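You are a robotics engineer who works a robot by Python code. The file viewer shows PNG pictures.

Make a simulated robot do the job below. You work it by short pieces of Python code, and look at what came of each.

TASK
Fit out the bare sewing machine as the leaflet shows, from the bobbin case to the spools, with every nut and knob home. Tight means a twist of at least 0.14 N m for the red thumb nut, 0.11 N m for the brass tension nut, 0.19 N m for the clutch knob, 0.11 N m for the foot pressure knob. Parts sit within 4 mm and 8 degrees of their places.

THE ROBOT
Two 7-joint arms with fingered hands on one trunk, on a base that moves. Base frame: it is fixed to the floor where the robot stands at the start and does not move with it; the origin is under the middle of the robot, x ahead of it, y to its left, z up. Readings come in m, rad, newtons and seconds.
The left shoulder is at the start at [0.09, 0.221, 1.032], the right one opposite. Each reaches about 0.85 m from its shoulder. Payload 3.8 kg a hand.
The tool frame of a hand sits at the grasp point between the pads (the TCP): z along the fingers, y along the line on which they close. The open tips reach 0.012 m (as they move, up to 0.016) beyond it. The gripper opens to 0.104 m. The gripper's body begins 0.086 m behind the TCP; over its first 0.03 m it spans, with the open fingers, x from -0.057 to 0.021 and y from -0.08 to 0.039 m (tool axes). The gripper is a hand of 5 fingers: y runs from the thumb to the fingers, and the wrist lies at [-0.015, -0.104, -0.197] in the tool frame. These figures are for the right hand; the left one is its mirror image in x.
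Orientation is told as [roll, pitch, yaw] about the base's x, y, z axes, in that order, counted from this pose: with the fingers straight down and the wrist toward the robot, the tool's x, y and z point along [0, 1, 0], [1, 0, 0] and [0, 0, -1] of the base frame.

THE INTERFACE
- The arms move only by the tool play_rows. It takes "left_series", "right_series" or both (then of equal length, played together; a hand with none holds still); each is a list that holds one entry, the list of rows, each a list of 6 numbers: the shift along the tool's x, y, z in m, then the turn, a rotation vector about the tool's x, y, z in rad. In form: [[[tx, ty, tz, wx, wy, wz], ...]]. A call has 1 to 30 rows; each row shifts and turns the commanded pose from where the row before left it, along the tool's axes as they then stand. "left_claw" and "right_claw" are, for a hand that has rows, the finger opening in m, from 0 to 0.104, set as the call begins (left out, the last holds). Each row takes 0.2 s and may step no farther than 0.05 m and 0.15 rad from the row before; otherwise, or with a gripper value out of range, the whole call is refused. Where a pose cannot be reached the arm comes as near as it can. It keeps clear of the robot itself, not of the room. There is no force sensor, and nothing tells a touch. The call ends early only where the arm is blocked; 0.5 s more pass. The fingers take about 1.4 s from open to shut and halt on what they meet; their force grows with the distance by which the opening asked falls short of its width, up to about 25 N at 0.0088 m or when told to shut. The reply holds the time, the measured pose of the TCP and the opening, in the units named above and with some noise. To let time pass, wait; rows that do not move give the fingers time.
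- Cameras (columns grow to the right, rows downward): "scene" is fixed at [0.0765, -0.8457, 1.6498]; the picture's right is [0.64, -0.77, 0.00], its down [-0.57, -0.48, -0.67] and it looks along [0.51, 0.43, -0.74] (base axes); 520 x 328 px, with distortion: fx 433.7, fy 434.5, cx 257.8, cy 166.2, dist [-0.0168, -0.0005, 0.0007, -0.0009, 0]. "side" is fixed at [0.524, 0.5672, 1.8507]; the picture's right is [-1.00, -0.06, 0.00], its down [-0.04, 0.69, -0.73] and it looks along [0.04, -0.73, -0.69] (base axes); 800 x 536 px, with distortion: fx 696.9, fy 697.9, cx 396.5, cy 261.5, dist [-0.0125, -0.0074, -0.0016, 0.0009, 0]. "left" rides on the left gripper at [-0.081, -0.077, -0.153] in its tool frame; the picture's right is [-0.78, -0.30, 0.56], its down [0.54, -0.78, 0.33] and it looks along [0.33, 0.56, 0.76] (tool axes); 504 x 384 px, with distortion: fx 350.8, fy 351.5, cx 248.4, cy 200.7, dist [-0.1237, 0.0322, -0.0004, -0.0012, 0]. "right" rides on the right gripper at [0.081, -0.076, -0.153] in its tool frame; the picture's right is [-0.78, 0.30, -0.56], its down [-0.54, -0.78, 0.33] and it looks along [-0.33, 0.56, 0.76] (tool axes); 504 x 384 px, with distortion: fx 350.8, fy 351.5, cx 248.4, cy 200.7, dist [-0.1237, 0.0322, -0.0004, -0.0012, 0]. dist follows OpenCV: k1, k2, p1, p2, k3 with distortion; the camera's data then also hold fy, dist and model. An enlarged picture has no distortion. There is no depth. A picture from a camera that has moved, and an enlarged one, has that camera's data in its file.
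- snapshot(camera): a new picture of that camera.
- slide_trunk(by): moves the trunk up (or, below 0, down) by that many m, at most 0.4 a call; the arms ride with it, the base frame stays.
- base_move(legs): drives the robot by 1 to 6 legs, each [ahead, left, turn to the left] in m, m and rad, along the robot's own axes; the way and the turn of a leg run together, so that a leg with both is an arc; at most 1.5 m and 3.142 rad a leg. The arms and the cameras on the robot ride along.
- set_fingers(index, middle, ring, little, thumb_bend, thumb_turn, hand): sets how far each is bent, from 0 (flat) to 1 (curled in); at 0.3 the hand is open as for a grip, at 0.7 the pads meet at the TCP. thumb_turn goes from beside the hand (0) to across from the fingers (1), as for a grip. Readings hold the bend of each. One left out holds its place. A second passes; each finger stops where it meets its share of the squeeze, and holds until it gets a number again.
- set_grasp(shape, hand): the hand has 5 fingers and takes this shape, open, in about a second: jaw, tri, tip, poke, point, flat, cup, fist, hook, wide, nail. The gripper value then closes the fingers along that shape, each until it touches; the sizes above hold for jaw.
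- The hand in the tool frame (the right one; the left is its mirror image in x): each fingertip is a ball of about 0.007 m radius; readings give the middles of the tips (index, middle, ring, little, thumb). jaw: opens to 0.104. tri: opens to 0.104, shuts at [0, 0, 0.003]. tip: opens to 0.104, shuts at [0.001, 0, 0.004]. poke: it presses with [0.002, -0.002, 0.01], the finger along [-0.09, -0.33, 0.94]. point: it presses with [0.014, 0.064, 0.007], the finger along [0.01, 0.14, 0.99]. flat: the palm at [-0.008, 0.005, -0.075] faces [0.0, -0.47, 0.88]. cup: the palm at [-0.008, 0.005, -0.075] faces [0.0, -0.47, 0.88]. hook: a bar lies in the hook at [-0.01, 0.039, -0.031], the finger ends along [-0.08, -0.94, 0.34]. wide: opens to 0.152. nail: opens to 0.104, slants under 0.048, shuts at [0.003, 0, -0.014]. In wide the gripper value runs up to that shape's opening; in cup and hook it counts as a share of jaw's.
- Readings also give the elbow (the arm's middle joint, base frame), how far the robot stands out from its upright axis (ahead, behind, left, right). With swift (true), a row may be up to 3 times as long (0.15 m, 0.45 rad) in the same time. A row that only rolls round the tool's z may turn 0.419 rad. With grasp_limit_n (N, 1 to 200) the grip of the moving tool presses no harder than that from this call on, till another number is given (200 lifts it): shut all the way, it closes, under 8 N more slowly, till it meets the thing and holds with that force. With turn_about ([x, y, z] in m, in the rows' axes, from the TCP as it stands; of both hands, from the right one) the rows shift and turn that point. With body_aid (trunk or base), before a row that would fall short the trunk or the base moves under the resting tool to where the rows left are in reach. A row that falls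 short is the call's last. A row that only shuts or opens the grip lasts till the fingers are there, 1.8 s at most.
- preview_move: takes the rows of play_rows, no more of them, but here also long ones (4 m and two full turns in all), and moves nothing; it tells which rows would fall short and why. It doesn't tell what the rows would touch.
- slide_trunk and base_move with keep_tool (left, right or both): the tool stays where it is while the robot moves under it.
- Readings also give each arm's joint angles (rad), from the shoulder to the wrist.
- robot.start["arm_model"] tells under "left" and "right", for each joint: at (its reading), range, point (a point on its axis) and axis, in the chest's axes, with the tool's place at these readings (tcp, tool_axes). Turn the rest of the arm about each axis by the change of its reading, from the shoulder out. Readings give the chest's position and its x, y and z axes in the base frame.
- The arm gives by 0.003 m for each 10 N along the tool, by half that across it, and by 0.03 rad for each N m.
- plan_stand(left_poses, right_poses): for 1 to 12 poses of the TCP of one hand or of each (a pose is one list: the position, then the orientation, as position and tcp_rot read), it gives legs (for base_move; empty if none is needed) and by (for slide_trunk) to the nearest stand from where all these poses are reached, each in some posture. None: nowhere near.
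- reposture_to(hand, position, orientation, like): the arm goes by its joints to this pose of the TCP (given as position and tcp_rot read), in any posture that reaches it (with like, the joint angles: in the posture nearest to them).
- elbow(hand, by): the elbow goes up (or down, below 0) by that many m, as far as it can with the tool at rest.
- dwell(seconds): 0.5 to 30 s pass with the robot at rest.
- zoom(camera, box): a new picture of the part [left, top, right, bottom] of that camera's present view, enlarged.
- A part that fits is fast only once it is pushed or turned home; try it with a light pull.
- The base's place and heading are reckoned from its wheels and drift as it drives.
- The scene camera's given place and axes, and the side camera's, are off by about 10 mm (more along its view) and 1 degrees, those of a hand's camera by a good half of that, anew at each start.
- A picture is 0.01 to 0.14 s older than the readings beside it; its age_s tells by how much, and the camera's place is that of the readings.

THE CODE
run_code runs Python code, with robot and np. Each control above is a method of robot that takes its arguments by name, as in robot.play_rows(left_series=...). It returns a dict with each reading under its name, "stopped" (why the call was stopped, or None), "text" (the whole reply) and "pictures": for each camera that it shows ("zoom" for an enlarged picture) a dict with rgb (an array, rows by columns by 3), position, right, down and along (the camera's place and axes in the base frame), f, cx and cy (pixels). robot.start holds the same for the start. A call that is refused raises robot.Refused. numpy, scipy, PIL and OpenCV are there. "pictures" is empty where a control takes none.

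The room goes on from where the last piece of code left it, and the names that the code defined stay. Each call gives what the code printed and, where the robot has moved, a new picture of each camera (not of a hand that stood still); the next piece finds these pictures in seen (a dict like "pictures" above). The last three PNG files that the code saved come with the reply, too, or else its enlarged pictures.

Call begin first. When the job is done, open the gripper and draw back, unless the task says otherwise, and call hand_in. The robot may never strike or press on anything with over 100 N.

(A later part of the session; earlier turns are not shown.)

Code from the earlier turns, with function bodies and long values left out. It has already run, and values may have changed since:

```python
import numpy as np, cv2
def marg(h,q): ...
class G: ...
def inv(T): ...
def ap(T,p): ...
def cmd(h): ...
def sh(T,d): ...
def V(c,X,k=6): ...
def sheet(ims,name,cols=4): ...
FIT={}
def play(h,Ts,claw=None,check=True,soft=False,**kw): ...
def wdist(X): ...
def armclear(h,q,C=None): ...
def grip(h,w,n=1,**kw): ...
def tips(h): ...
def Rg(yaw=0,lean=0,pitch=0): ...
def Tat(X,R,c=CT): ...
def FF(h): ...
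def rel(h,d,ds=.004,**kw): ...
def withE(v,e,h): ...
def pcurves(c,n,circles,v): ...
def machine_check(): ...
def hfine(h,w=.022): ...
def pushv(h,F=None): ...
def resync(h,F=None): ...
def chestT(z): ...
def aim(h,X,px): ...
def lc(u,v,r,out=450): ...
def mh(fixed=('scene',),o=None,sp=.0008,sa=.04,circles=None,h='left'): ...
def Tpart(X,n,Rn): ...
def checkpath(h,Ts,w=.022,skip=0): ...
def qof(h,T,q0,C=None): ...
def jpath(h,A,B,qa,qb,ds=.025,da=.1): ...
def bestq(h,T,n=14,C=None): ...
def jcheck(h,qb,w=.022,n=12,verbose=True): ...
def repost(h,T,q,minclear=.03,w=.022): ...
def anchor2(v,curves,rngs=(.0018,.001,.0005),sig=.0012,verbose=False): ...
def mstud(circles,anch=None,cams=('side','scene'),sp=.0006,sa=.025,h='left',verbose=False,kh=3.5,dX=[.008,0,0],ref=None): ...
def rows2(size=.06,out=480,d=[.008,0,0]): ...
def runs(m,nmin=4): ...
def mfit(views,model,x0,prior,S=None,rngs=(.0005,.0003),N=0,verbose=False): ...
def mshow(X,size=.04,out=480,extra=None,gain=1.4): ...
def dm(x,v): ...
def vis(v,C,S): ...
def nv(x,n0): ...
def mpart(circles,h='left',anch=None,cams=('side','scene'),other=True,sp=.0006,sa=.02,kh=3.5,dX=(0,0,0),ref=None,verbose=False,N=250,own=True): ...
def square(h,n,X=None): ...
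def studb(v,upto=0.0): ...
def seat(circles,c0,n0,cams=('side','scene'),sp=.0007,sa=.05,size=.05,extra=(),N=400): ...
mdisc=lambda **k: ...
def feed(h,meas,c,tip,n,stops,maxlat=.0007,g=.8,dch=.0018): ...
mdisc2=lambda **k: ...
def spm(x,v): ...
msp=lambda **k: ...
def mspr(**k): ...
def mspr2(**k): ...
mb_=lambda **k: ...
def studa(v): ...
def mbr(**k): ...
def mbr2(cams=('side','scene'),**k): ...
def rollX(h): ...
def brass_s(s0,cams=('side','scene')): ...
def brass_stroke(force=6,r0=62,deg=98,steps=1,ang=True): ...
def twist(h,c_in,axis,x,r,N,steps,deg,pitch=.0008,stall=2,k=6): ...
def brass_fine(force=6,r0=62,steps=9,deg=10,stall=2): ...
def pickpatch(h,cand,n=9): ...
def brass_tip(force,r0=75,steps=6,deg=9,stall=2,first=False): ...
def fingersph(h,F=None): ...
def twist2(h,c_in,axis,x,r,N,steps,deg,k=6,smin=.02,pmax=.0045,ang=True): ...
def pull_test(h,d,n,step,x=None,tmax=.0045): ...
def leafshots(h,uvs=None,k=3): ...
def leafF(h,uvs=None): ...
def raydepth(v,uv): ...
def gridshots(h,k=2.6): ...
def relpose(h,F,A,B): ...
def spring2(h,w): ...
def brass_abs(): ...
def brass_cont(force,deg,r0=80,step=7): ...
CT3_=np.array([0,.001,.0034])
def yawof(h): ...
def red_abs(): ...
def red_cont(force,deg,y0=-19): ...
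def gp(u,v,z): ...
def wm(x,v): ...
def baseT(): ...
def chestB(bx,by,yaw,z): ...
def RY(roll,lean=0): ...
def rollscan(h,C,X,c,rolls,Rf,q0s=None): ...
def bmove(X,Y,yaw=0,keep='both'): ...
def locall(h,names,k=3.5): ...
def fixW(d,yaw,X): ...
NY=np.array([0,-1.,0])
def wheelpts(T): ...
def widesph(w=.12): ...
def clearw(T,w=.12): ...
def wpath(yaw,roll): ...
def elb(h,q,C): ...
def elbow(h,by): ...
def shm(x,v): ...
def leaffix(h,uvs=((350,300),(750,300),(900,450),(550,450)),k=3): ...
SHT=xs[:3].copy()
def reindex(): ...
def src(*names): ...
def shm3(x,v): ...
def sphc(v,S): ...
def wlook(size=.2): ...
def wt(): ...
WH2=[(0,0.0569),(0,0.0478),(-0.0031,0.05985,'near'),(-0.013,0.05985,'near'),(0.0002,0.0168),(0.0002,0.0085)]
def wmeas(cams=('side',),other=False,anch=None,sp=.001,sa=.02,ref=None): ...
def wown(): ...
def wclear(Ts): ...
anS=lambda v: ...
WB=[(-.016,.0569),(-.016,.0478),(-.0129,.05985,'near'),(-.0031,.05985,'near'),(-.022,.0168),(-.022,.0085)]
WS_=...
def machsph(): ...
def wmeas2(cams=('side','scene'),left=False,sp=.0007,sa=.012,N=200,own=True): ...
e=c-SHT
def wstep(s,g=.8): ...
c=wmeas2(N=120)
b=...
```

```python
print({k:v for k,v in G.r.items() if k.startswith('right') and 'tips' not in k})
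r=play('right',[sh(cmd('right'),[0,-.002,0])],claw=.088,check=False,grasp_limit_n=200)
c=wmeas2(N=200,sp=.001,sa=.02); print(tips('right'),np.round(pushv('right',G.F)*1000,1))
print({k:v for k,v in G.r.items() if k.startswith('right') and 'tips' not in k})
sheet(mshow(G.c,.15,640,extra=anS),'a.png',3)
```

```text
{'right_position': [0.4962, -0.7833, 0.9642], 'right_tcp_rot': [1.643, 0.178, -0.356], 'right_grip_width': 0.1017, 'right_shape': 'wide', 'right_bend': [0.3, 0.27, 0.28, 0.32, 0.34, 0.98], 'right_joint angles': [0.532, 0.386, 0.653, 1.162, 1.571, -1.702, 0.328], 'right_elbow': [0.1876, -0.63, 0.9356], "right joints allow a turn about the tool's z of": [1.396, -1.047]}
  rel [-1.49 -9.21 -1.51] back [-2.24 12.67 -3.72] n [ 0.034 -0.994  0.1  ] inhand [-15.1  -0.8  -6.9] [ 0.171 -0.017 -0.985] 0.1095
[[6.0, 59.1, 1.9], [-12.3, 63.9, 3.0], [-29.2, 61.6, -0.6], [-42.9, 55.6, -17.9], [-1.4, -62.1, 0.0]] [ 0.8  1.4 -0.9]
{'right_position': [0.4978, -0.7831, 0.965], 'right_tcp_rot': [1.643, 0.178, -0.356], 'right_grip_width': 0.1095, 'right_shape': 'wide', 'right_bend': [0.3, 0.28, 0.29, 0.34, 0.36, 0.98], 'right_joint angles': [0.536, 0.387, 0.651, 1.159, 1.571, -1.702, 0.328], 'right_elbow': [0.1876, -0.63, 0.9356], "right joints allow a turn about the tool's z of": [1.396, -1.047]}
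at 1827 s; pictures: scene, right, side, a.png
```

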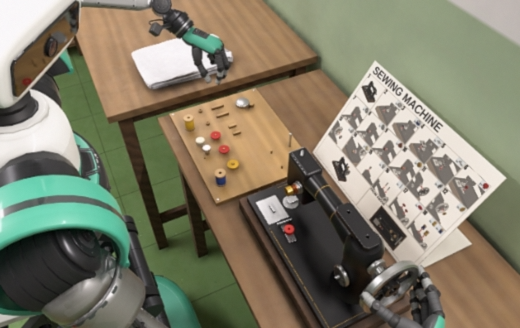

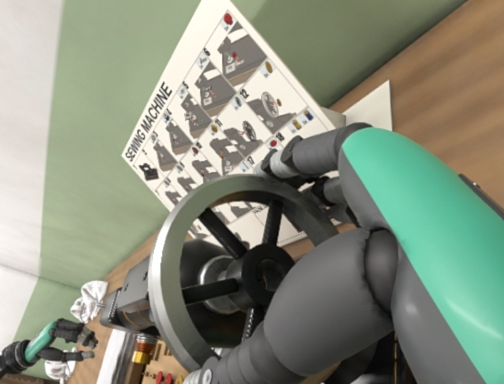

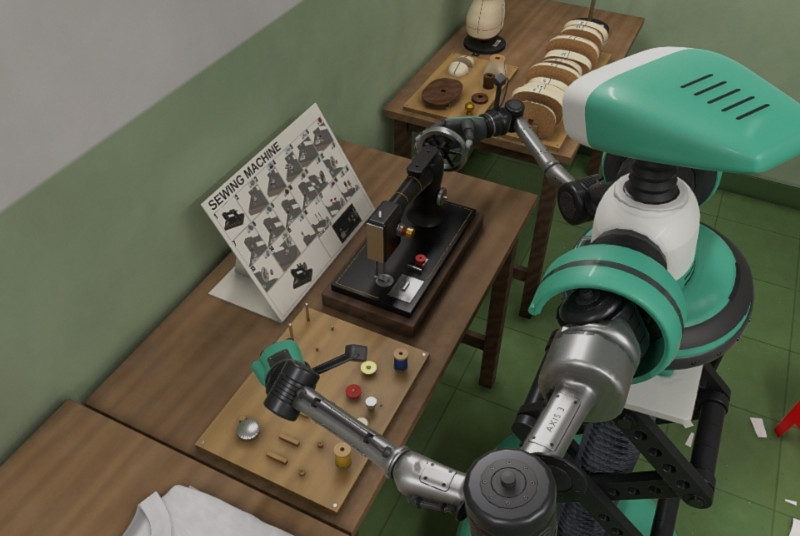

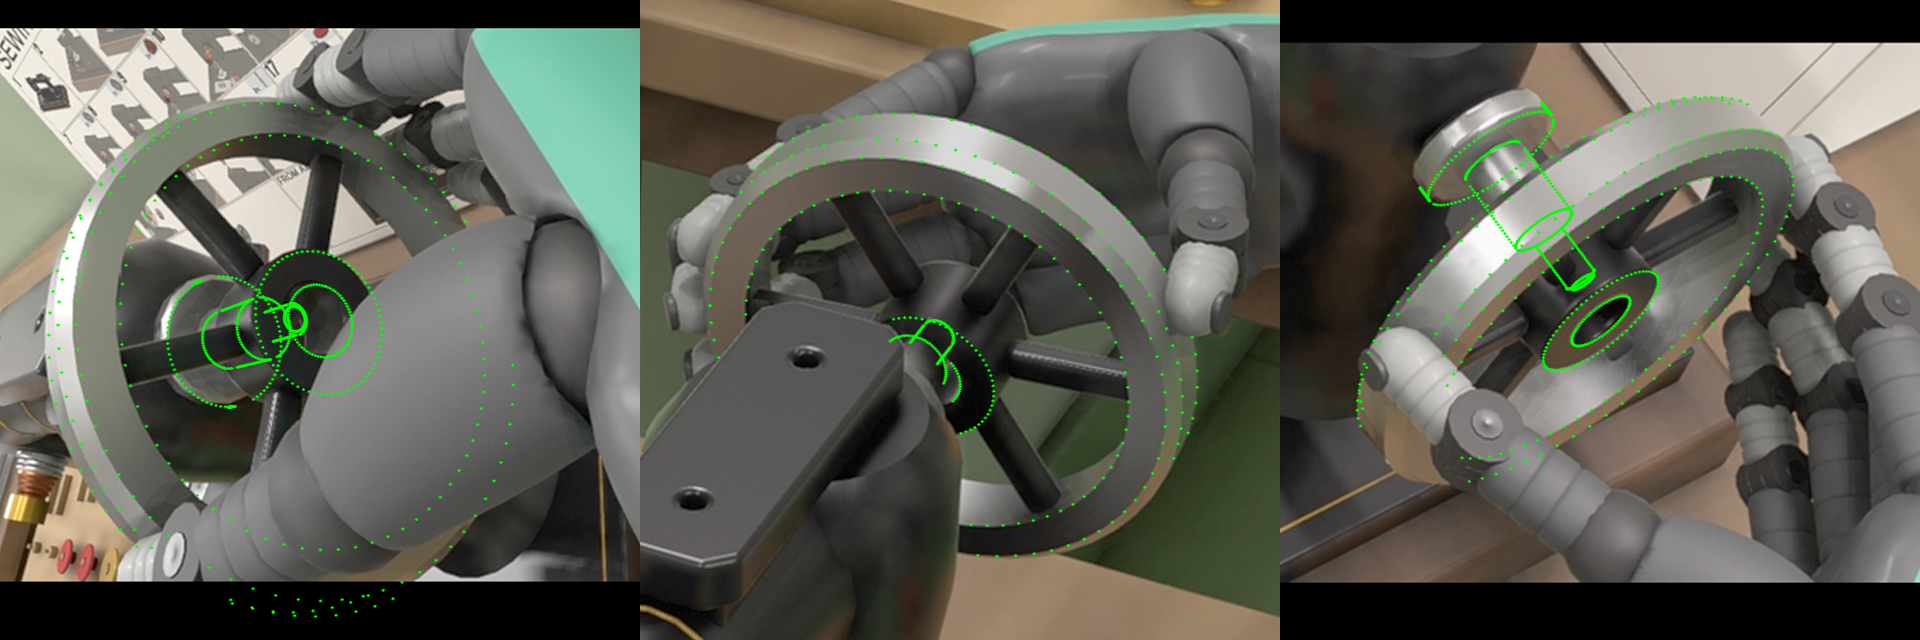

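```python
def fdepth():
    t=np.array(G.r['right_fingertips'])-G.ch; d=-t@G.nh; r=np.linalg.norm(t+np.outer(d,G.nh),axis=1); return np.round(d*1000,1).tolist(),np.round(r*1000,1).tolist()
def wrep(): 
    wmeas2(N=120); print('      push',np.round(pushv('right',G.F)*1000,1),'depth,r',fdepth())
print(fdepth())
for k in range(2):
    play('right',[sh(cmd('right'),[0.0003,.001,-.0015])]*2,check=False); wrep()
sheet(mshow(G.c,.15,640,extra=anS),'a.png',3)
```

```text
([6.0, 10.3, 9.6, -5.2, 3.4], [63.8, 64.6, 63.5, 63.6, 63.2])
  rel [-1.71 -9.27 -1.37] back [-2.36 12.6  -3.68] n [ 0.03  -0.994  0.105] inhand [-14.6  -0.5  -6.4] [ 0.177 -0.022 -0.984] 0.1009
      push [ 1.   3.2 -2.2] depth,r ([6.0, 10.3, 10.2, -5.0, 3.1], [65.1, 64.3, 63.4, 63.6, 63.3])
  rel [-1.29 -9.12 -2.16] back [-1.8  12.78 -4.11] n [ 0.023 -0.996  0.089] inhand [-13.5  -0.7  -6. ] [ 0.161 -0.024 -0.987] 0.101
      push [ 0.7  4.3 -1.7] depth,r ([6.3, 10.3, 10.0, -5.6, 2.8], [64.9, 64.4, 63.9, 64.4, 63.7])
at 1828 s; pictures: scene, right, side, a.png
```

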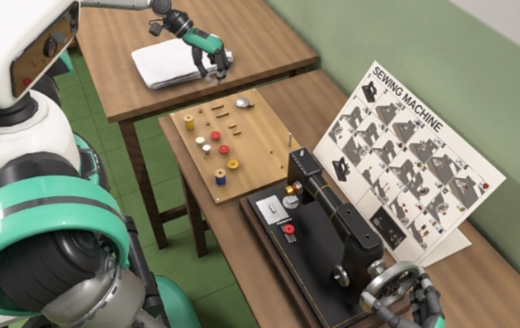

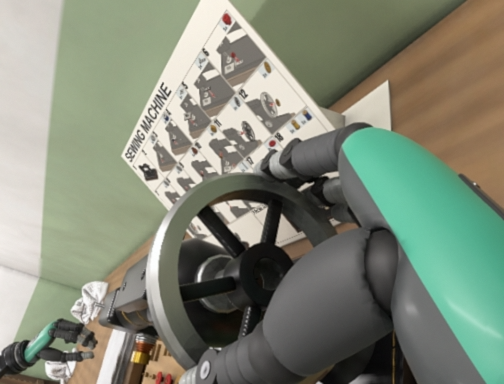

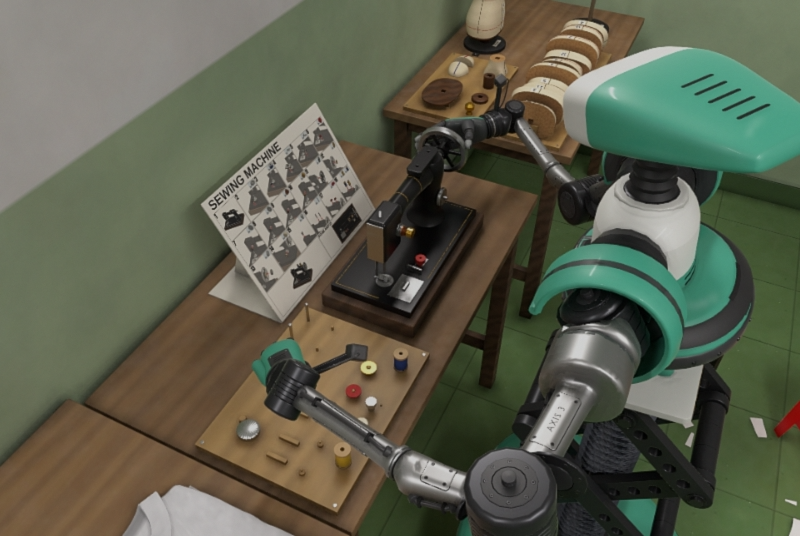

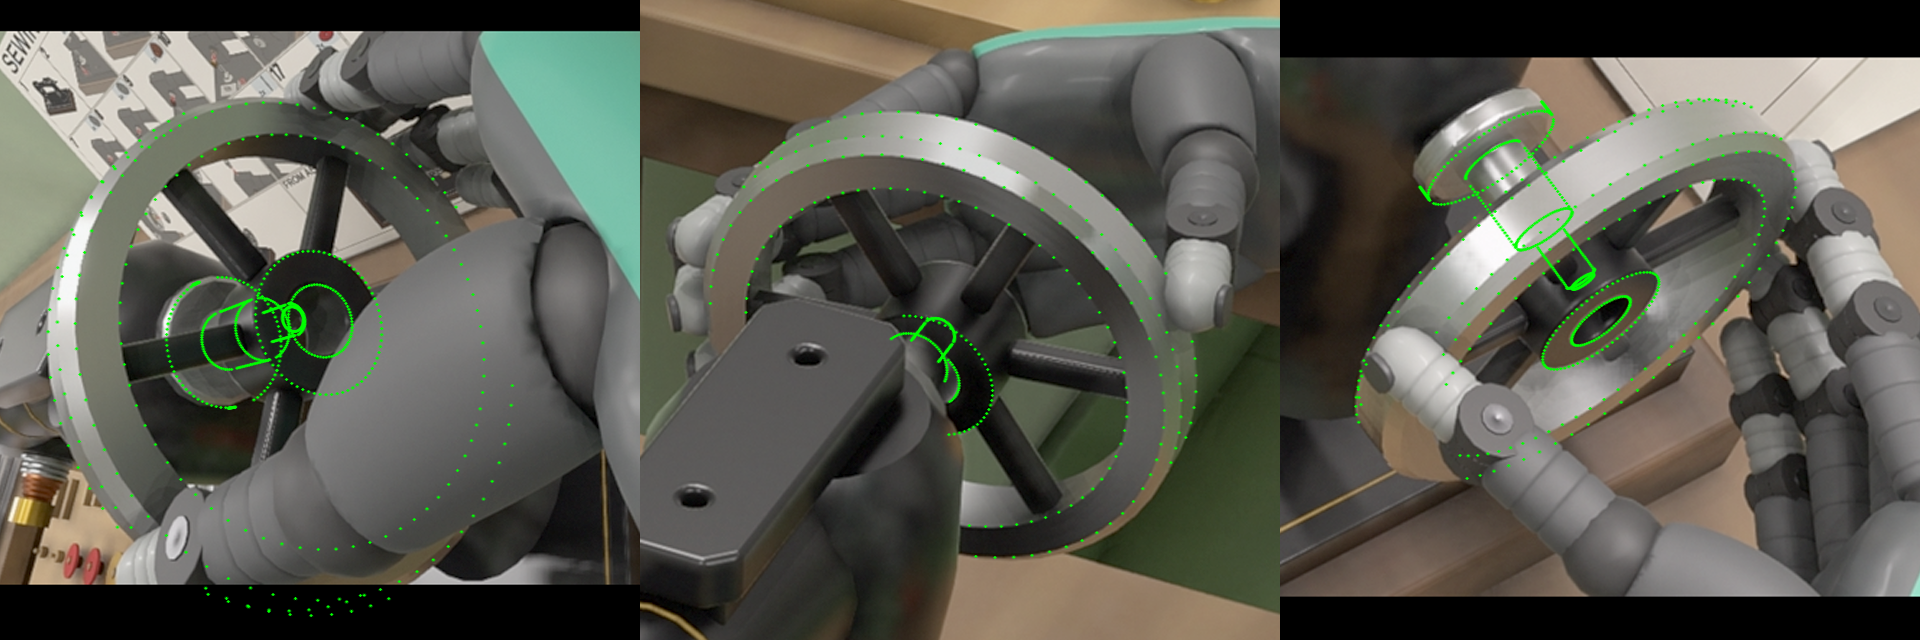

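```python
pv=pushv('right'); pfree=np.array([.0004,.0001,.001])
Xt=SHT+NY*(.022-.012)+[0,0,.0002]-(pv-pfree)
square('right',NY,Xt); wrep()
sheet(mshow(G.c,.15,640,extra=anS),'a.png',3); print(np.round(G.r['right_joint angles'],2))
```

```text
rel [ -0.68 -10.17  -0.97] back [-0.69 11.82 -1.59] n [ 0.    -1.     0.028] inhand [-15.5  -1.   -6.4] [ 0.188 -0.027 -0.982] 0.101
      push [ 0.5 -0.8  0.1] depth,r ([5.4, 10.4, 10.5, -4.6, 2.4], [64.7, 64.8, 63.7, 63.8, 63.2])
[ 0.53  0.36  0.68  1.13  1.6  -1.69  0.35]
at 1829 s; pictures: scene, right, side, a.png
```

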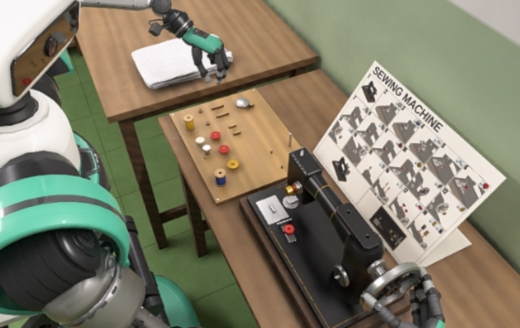

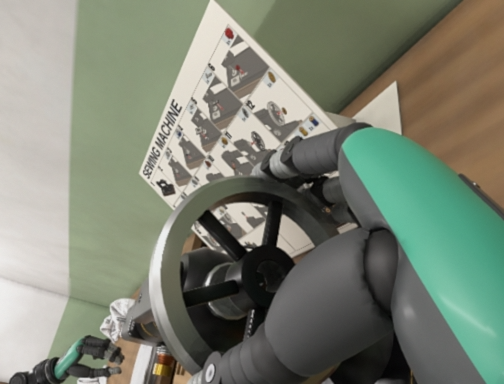

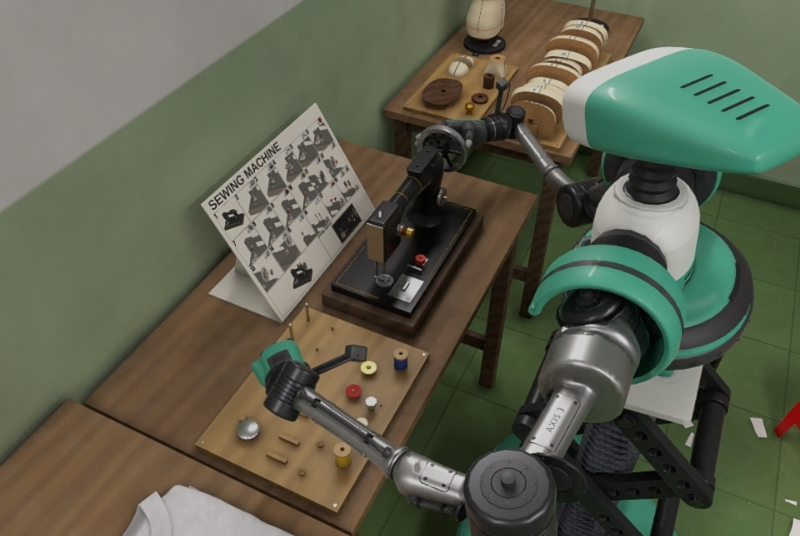

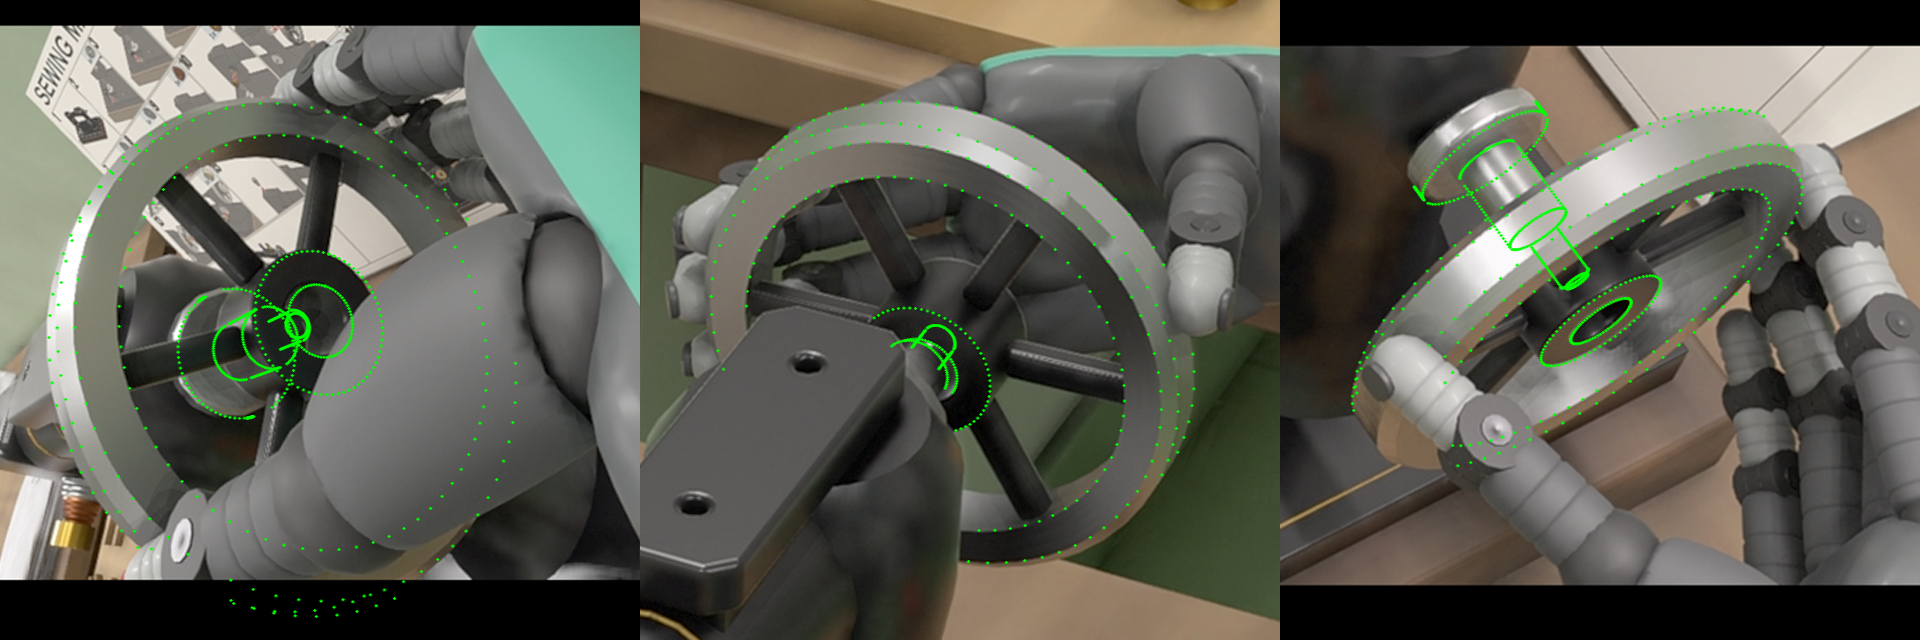

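```python
def wback(): return G.c-G.n*.022-SHT
for k in range(3):
    b=wback(); d=np.array([-b[0]*.9,(.0125-b[1])*.8,(.0003-b[2])])
    play('right',[sh(cmd('right'),d)],check=False); wrep(); b=wback()
    if np.hypot(b[0],b[2]-.0001)<.001: break
else: raise RuntimeError('not centred')
b=wback(); play('right',[sh(cmd('right'),[-b[0]*.6,(.017-b[1])*f,-b[2]*.6+.0002]) for f in (.5,1)],check=False); wrep()
sheet(mshow(G.c,.15,640,extra=anS),'a.png',3)
```

```text
rel [ 0.11 -9.86  0.89] back [ 0.08 12.14  0.36] n [ 0.001 -1.     0.024] inhand [-15.3   0.1  -5.9] [ 0.182 -0.026 -0.983] 0.1009
      push [ 1.3 -0.2  0.4] depth,r ([5.3, 9.9, 9.9, -5.3, 1.7], [63.1, 63.8, 62.7, 62.9, 63.6])
  rel [ 0.41 -4.24  1.56] back [ 0.33 17.76  0.98] n [ 0.004 -1.     0.026] inhand [-14.9  -0.5  -6.3] [ 0.186 -0.024 -0.982] 0.101
      push [ 0.3 -1.3  0.1] depth,r ([5.6, 10.2, 10.3, -4.8, 2.2], [63.6, 64.3, 63.4, 63.6, 63.0])
at 1831 s; pictures: scene, right, side, a.png
```

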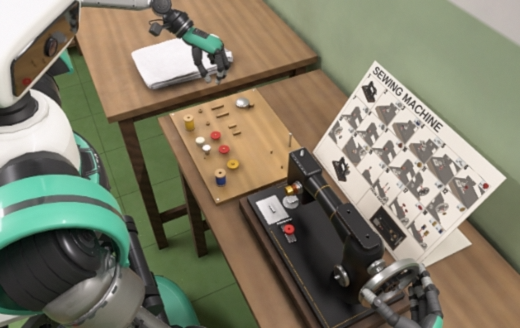

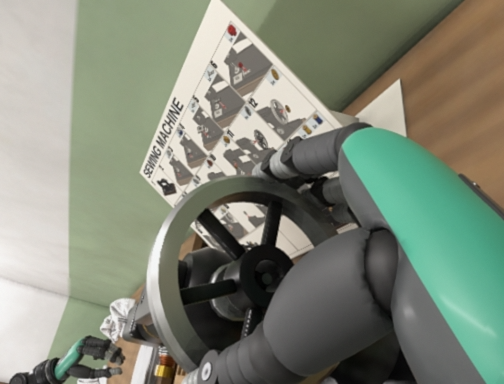

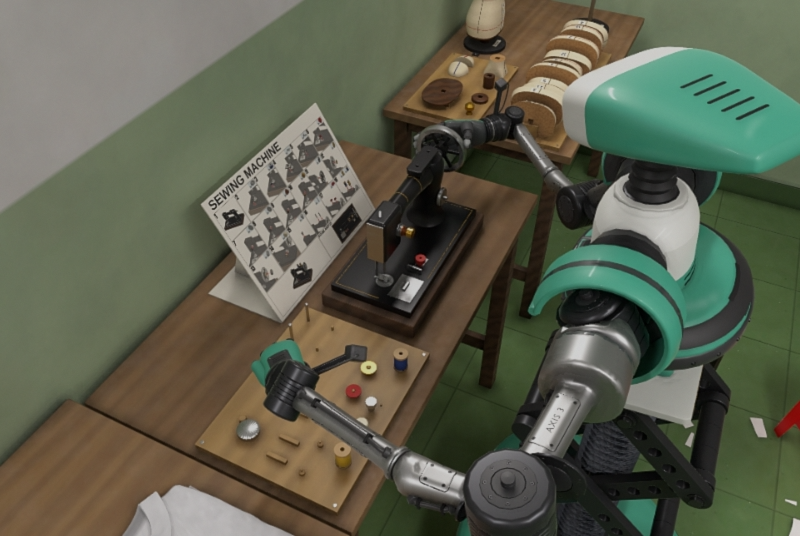

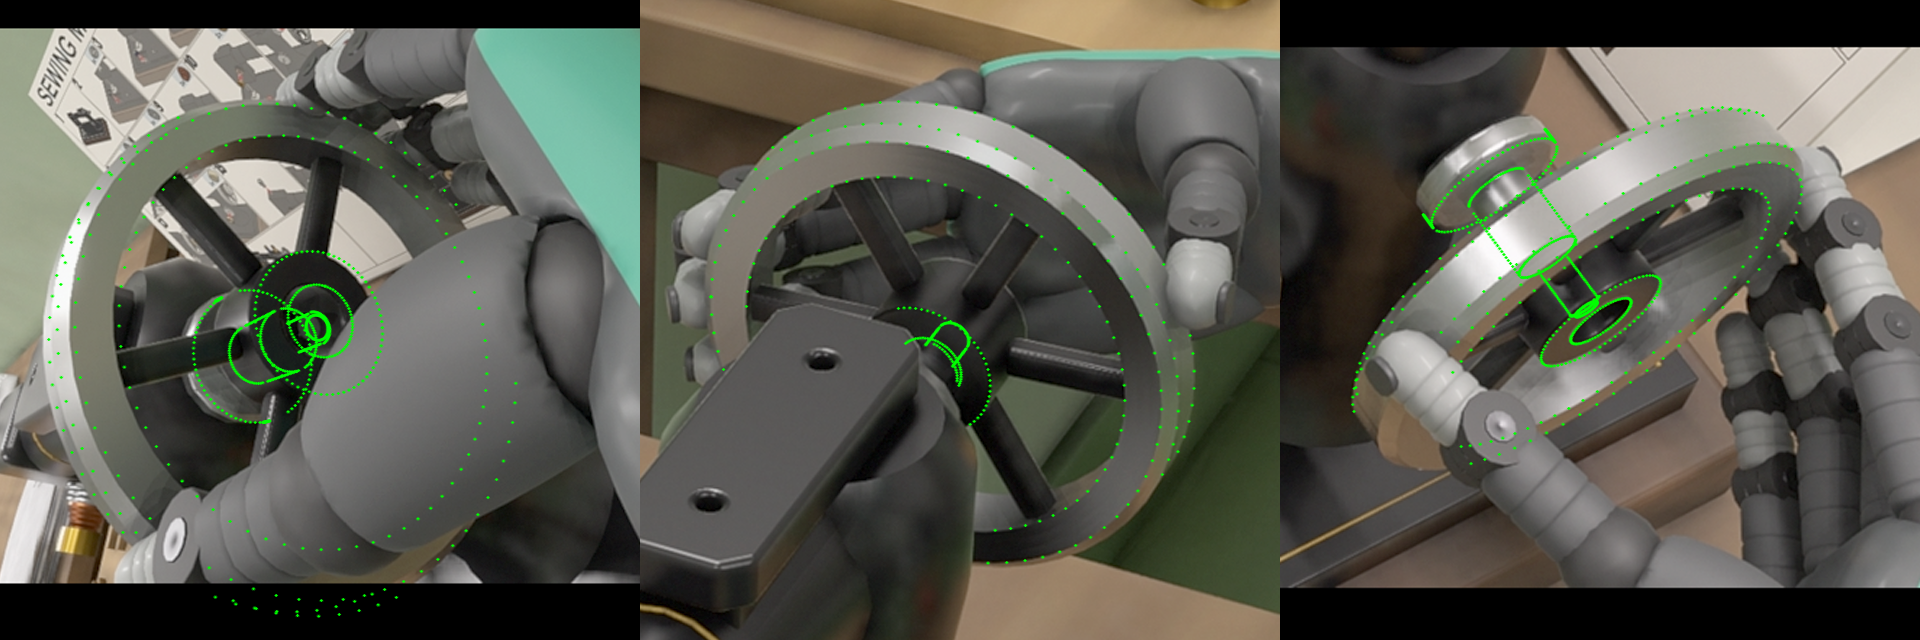

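```python
for s in (.023,.029,.034):
    b=wback(); e=G.c-SHT
    d=np.array([-e[0]*.6,s-b[1],-(e[2]-.0003)*.7]); play('right',[sh(cmd('right'),d*f) for f in (1/3,2/3,1)],check=False); wrep()
    if s-wback()[1]>.002: print('held'); break
sheet(mshow(G.c,.15,640,extra=anS),'a.png',3)
```

```text
rel [0.31 0.82 0.92] back [ 0.21 22.81  0.32] n [ 0.005 -1.     0.027] inhand [-14.6  -0.4  -6.3] [ 0.187 -0.025 -0.982] 0.1009
      push [ 0.6 -1.1  0. ] depth,r ([5.7, 10.3, 10.4, -4.7, 2.2], [63.4, 64.2, 63.2, 63.6, 63.1])
  rel [-0.09  6.89  0.82] back [-0.2  28.88  0.19] n [ 0.005 -1.     0.029] inhand [-15.2  -0.7  -6.3] [ 0.188 -0.024 -0.982] 0.1009
      push [ 0.1 -0.7 -0.6] depth,r ([5.5, 10.1, 10.2, -4.9, 2.0], [63.8, 64.5, 63.4, 63.6, 62.9])
  rel [-0.26 12.37  0.63] back [-0.3  34.37  0.32] n [ 0.002 -1.     0.014] inhand [-14.4  -1.3  -5.9] [ 0.175 -0.023 -0.984] 0.1003
      push [-0.2 -0.7 -0.1] depth,r ([5.5, 9.5, 9.8, -5.5, 2.1], [64.1, 64.2, 64.3, 64.5, 62.1])
at 1834 s; pictures: scene, right, side, a.png
```

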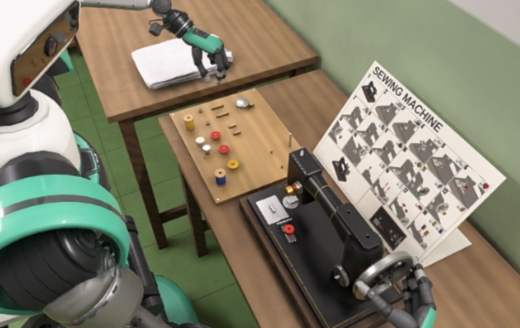

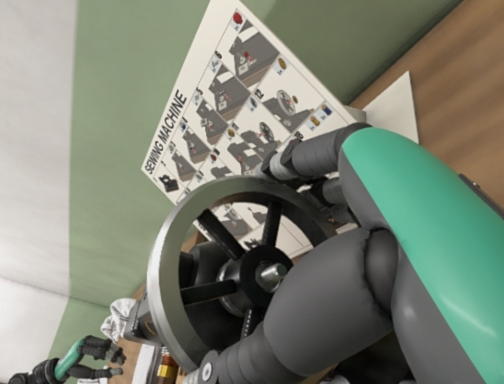

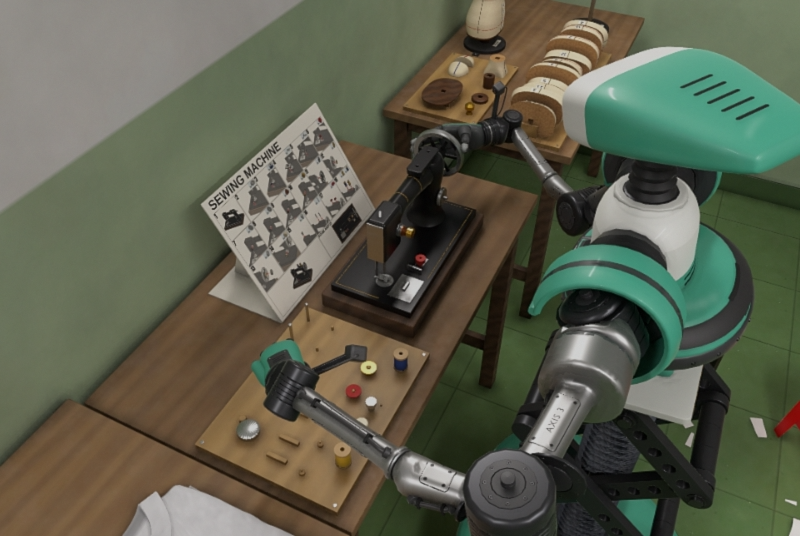

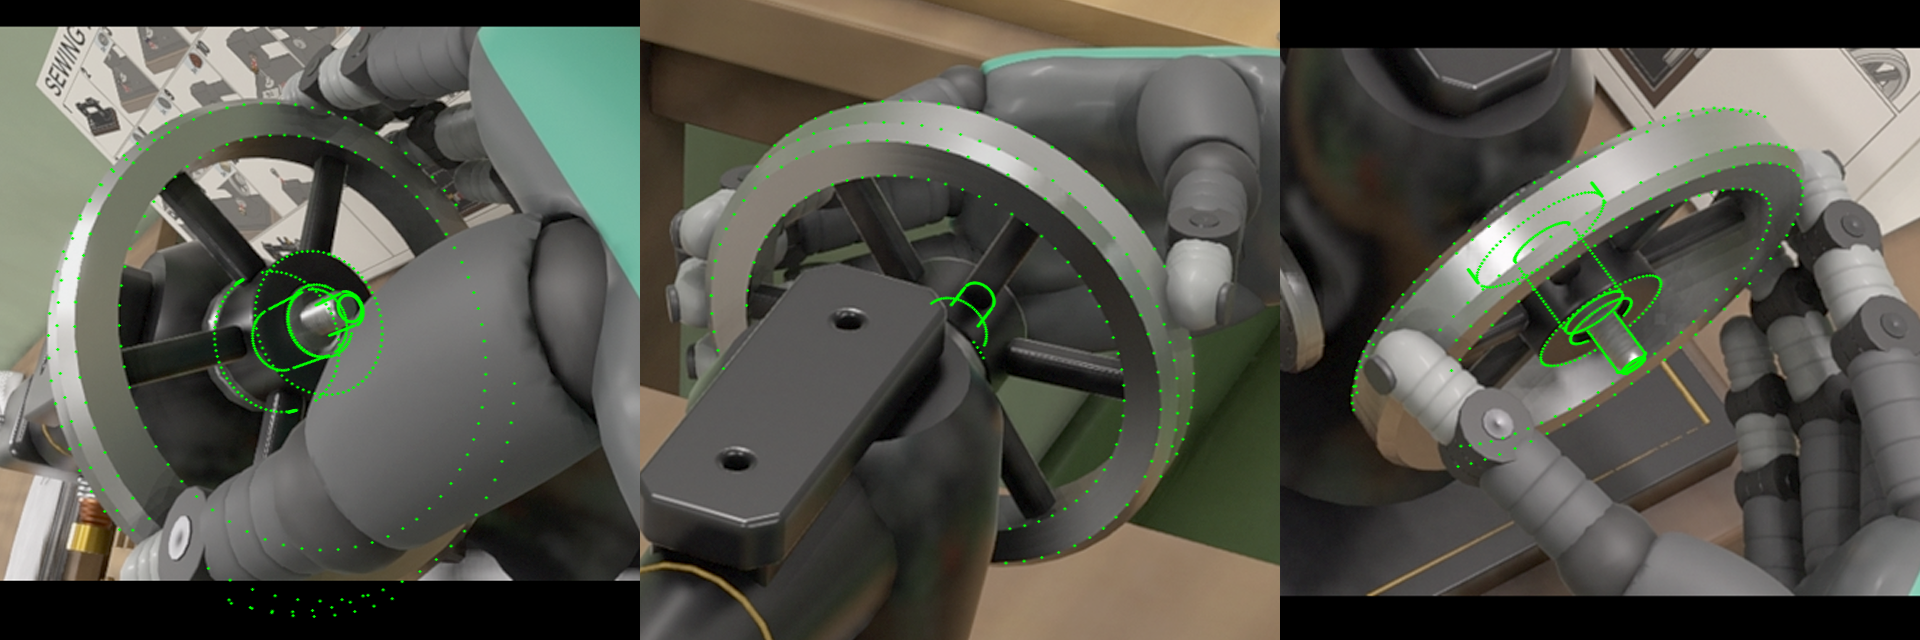

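```python
for k in range(3):
    y0=wback()[1]; play('right',[sh(cmd('right'),[0,.002*f,-.0002*f]) for f in (.5,1)],check=False); wrep()
    if pushv('right',G.F)[1]>.0028: break
sheet(mshow(G.c,.15,640,extra=anS),'a.png',3)
```

```text
rel [-0.66 13.22  1.27] back [-0.6  35.22  1.21] n [-0.003 -1.     0.003] inhand [-14.1  -1.1  -5.8] [ 0.166 -0.025 -0.986] 0.1003
      push [ 0.7  0.6 -0.7] depth,r ([5.8, 9.6, 9.8, -5.7, 2.1], [63.9, 64.0, 64.2, 64.5, 62.2])
  rel [-0.29 13.9   0.11] back [-0.21 35.89  0.12] n [-0.004 -1.    -0.001] inhand [-15.2  -0.5  -5.7] [ 0.163 -0.024 -0.986] 0.1002
      push [ 0.2  2.3 -1. ] depth,r ([5.6, 9.2, 9.3, -6.2, 1.9], [65.1, 63.5, 63.4, 63.5, 63.0])
  rel [-0.26 13.87  0.18] back [-0.14 35.87  0.19] n [-0.005 -1.    -0.001] inhand [-14.8  -0.9  -5.3] [ 0.163 -0.024 -0.986] 0.1
      push [-0.   4.6 -0.9] depth,r ([5.3, 8.1, 9.1, -6.5, 1.6], [65.3, 64.1, 63.9, 64.0, 63.2])
at 1836 s; pictures: scene, side, a.png
```

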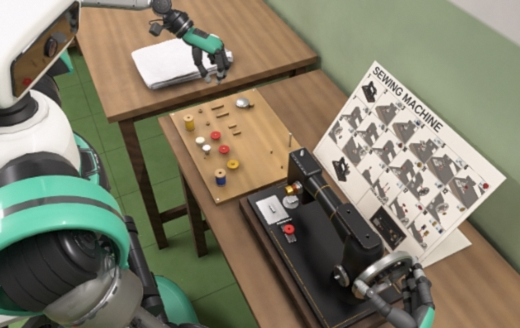

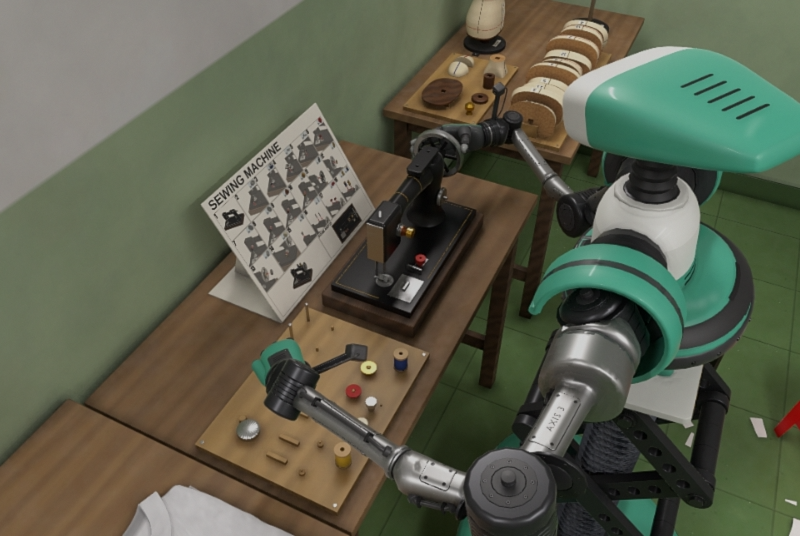

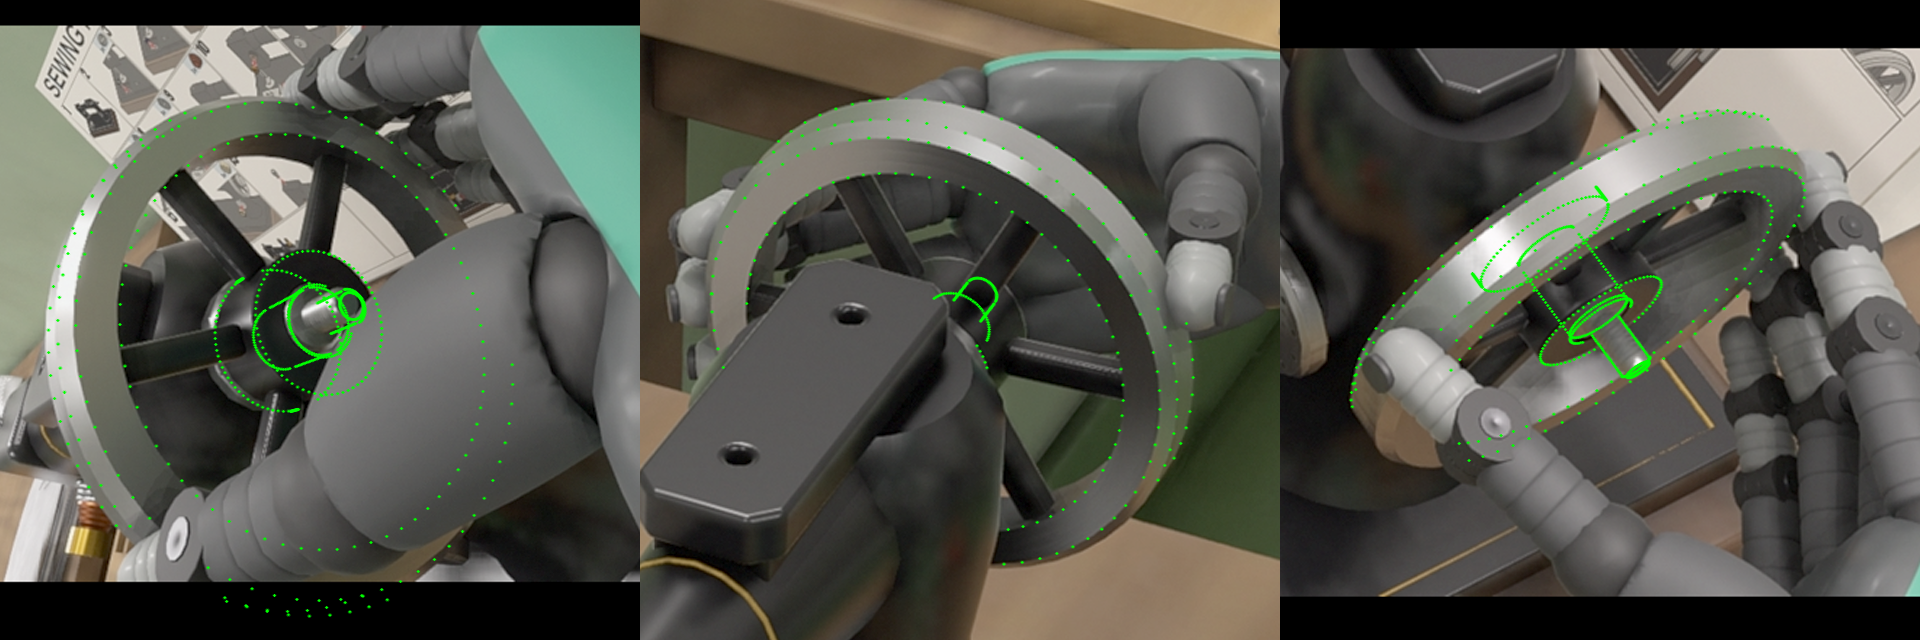

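```python
play('right',[sh(cmd('right'),[0,-.0025,.0005])],check=False)
grip('right',.14,n=3); print(tips('right'))
resync('right'); rel('right',[0,-.05,0],ds=.01)
def wseat():
    X=SHT-NY*.0139; vs=[V('right',X,1.8),V('side',X),V('scene',X,4.5)]
    S=np.vstack([fingersph('right'),machsph()])
    md=lambda x,v:pcurves(x[:3],nv(x,NY),{'side':WB,'right':WH2,'scene':WS_,'left':G.WL}[v['cam']],v)
    x=mfit(vs,md,np.r_[X,0,0],[.0008]*3+[.015/50]*2,S,N=250); print('wheel',np.round((x[:3]-SHT)*1000,2),np.round(nv(x,NY),3)); return x
x=wseat(); sheet(mshow(x[:3],.15,640),'a.png',3); machine_check() if False else None
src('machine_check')
```

```text
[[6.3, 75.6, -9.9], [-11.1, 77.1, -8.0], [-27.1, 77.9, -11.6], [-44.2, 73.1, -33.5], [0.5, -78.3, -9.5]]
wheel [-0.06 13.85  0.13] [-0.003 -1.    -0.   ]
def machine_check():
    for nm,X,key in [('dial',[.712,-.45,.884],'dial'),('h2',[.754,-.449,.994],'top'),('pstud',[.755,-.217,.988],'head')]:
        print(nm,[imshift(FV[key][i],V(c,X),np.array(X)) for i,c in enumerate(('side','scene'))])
at 1839 s; pictures: scene, right, side, a.png
```

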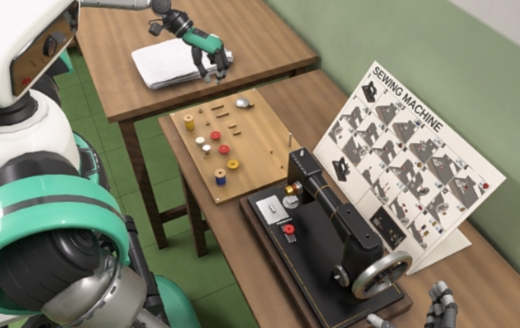

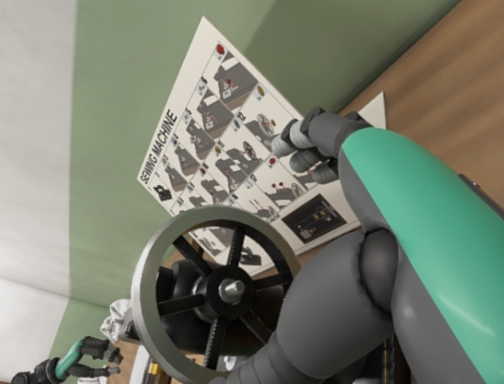

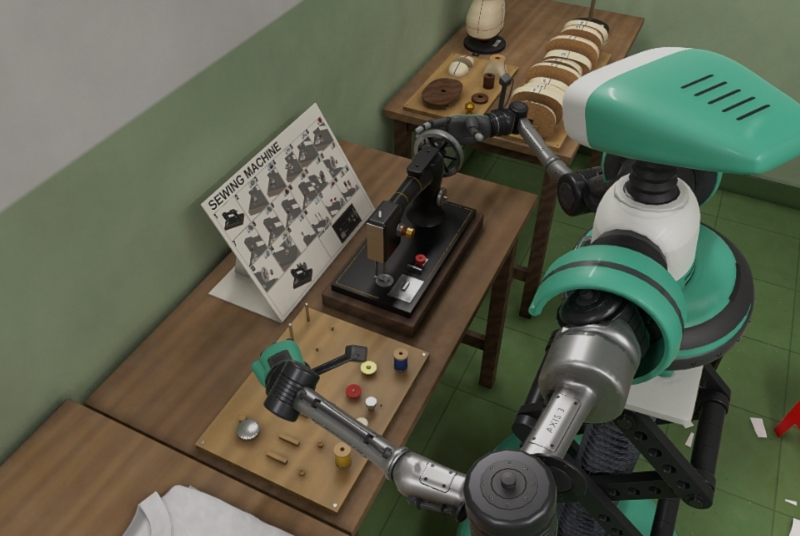

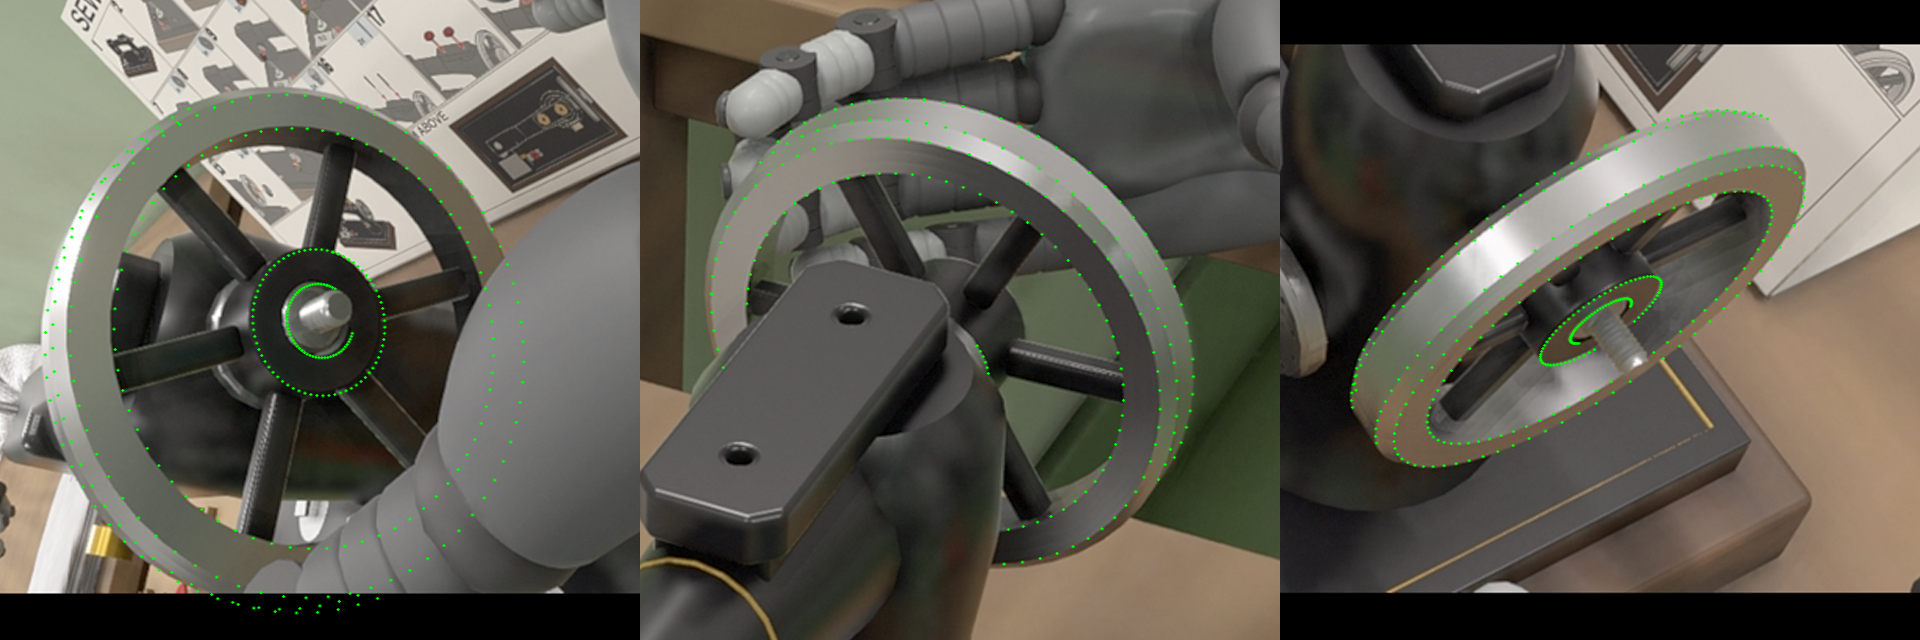

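```python
machine_check()
G.box=[b for b in G.box if not (abs(b[0][0]-.705)<1e-6 and abs(b[0][1]+.102)<1e-6)]
G.box+=[([.715,-.092,0],[.812,.005,.789]),([.694,-.516,.915],[.815,-.499,.988]),([.718,-.516,.891],[.791,-.499,1.012]),([.705,-.516,.903],[.804,-.499,1.0])]
WAS=FIT['washer'][:3].copy(); CNr=np.array([.0022,-.0005,-.0147])
def nailsph(h,w=.036):
    S=list(hfine('right')[26:]); y=w/2+.007
    for t in np.linspace(0,1,4):
        S.append([.002,y+.026*t,-.014-.008*t,.008+.0015*t]); S.append([.002,-y-.026*t,-.014-.008*t,.008+.003*t])
    for t in np.linspace(0,1,6):
        S.append([.002+.01*t,(y+.026)*(1-t)+.031*t,-.022*(1-t)-.0835*t,.0105]); S.append([.002+.004*t,-(y+.026)*(1-t)-.03*t,-.022*(1-t)-.08*t,.011+.006*t])
    S=np.array(S)
    if h=='left': S[:,0]*=-1
    return S
def clears(T,S,boxes=None):
    b0=G.box
    if boxes is not None: G.box=boxes
    d=wdist(ap(T,S[:,:3]))-S[:,3]; G.box=b0; i=np.argmin(d); return round(float(d[i]),4),np.round(S[i,:3]*1000).astype(int).tolist()
hi=[b for b in G.box if b[1][2]>.792]
for yaw in (-10,0,10,60,70,80,90):
    T=Tat(WAS+[0,0,.0049],Rg(yaw),CNr); qs=bestq('right',T,6)
    print(yaw,clears(T,nailsph('right'),hi),clears(T,nailsph('right')[:-20]),[(round(marg('right',q),2),round(armclear('right',q),3)) for q in qs[:3]],np.round(qs[0],2) if qs else None)
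KN=np.array([.8064,.2069,.787])
for z in (1.05,1.10,1.17):
  for yaw in (30,50,70):
    out=[]
    for pit in (0,-10,10):
        T=Tat(KN-[0,0,.006],Rg(yaw,0,pit),CT3_); qs=bestq('right',T,4,chestT(z)); out.append(round(marg('right',qs[0]),2) if qs else None)
    print('knob',z,yaw,out)
```

```text
dial [(array([-0.06,  0.08], dtype=float32), 0.96), (array([-0.09,  0.11], dtype=float32), 0.95)]
h2 [(array([-0.03,  0.05], dtype=float32), 0.64), (array([-0.02, -0.06], dtype=float32), 0.97)]
pstud [(array([-0.01,  0.09], dtype=float32), 0.99), (array([ 0.02, -0.01], dtype=float32), 1.0)]
-10 (0.0181, [4, -43, -45]) (0.0111, [-9, 4, -31]) [(np.float64(0.32), np.float64(0.11)), (np.float64(0.23), np.float64(0.11)), (np.float64(0.04), np.float64(0.11))] [ 0.9  -0.09 -1.37  1.42  0.1  -1.63  1.51]
0 (0.0104, [3, -47, -34]) (0.0111, [-9, 4, -31]) [(np.float64(0.38), np.float64(0.108)), (np.float64(0.31), np.float64(0.108)), (np.float64(0.1), np.float64(0.108))] [ 0.88 -0.03 -1.36  1.49  0.11 -1.53  1.35]
10 (0.0021, [2, -51, -22]) (0.0111, [-9, 4, -31]) [(np.float64(0.43), np.float64(0.107)), (np.float64(0.38), np.float64(0.107)), (np.float64(0.2), np.float64(0.107))] [ 0.86  0.03 -1.33  1.54  0.13 -1.43  1.18]
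60 (-0.0, [2, -51, -22]) (0.0111, [-9, 4, -31]) [(np.float64(0.56), np.float64(0.071)), (np.float64(0.34), np.float64(0.067)), (np.float64(0.04), np.float64(0.071))] [ 0.86  0.16 -1.19  1.53  0.66 -1.04  0.12]
70 (0.0075, [3, -47, -34]) (0.0111, [-9, 4, -31]) [(np.float64(0.55), np.float64(0.055)), (np.float64(0.07), np.float64(0.055)), (np.float64(0.04), np.float64(0.052))] [ 0.88  0.15 -1.18  1.47  0.83 -1.02 -0.13]
80 (0.0148, [4, -43, -45]) (0.0111, [-9, 4, -31]) [(np.float64(0.54), np.float64(0.042)), (np.float64(0.12), np.float64(0.042))] [ 0.91  0.13 -1.17  1.4   0.99 -1.03 -0.38]
90 (0.0219, [4, -43, -45]) (0.0111, [-9, 4, -31]) [(np.float64(0.51), np.float64(0.034)), (np.float64(0.4), np.float64(0.026)), (np.float64(0.25), np.float64(0.034))] [ 0.95  0.11 -1.17  1.32  1.14 -1.07 -0.62]
knob 1.05 30 [None, None, None]
knob 1.05 50 [None, None, None]
knob 1.05 70 [None, None, None]
knob 1.1 30 [None, None, None]
knob 1.1 50 [None, None, None]
knob 1.1 70 [None, None, None]
knob 1.17 30 [None, None, None]
knob 1.17 50 [None, None, None]
knob 1.17 70 [None, None, None]
at 1839 s; pictures: 4240_zoom.png, 4241_zoom.png, 4242_zoom.png
```

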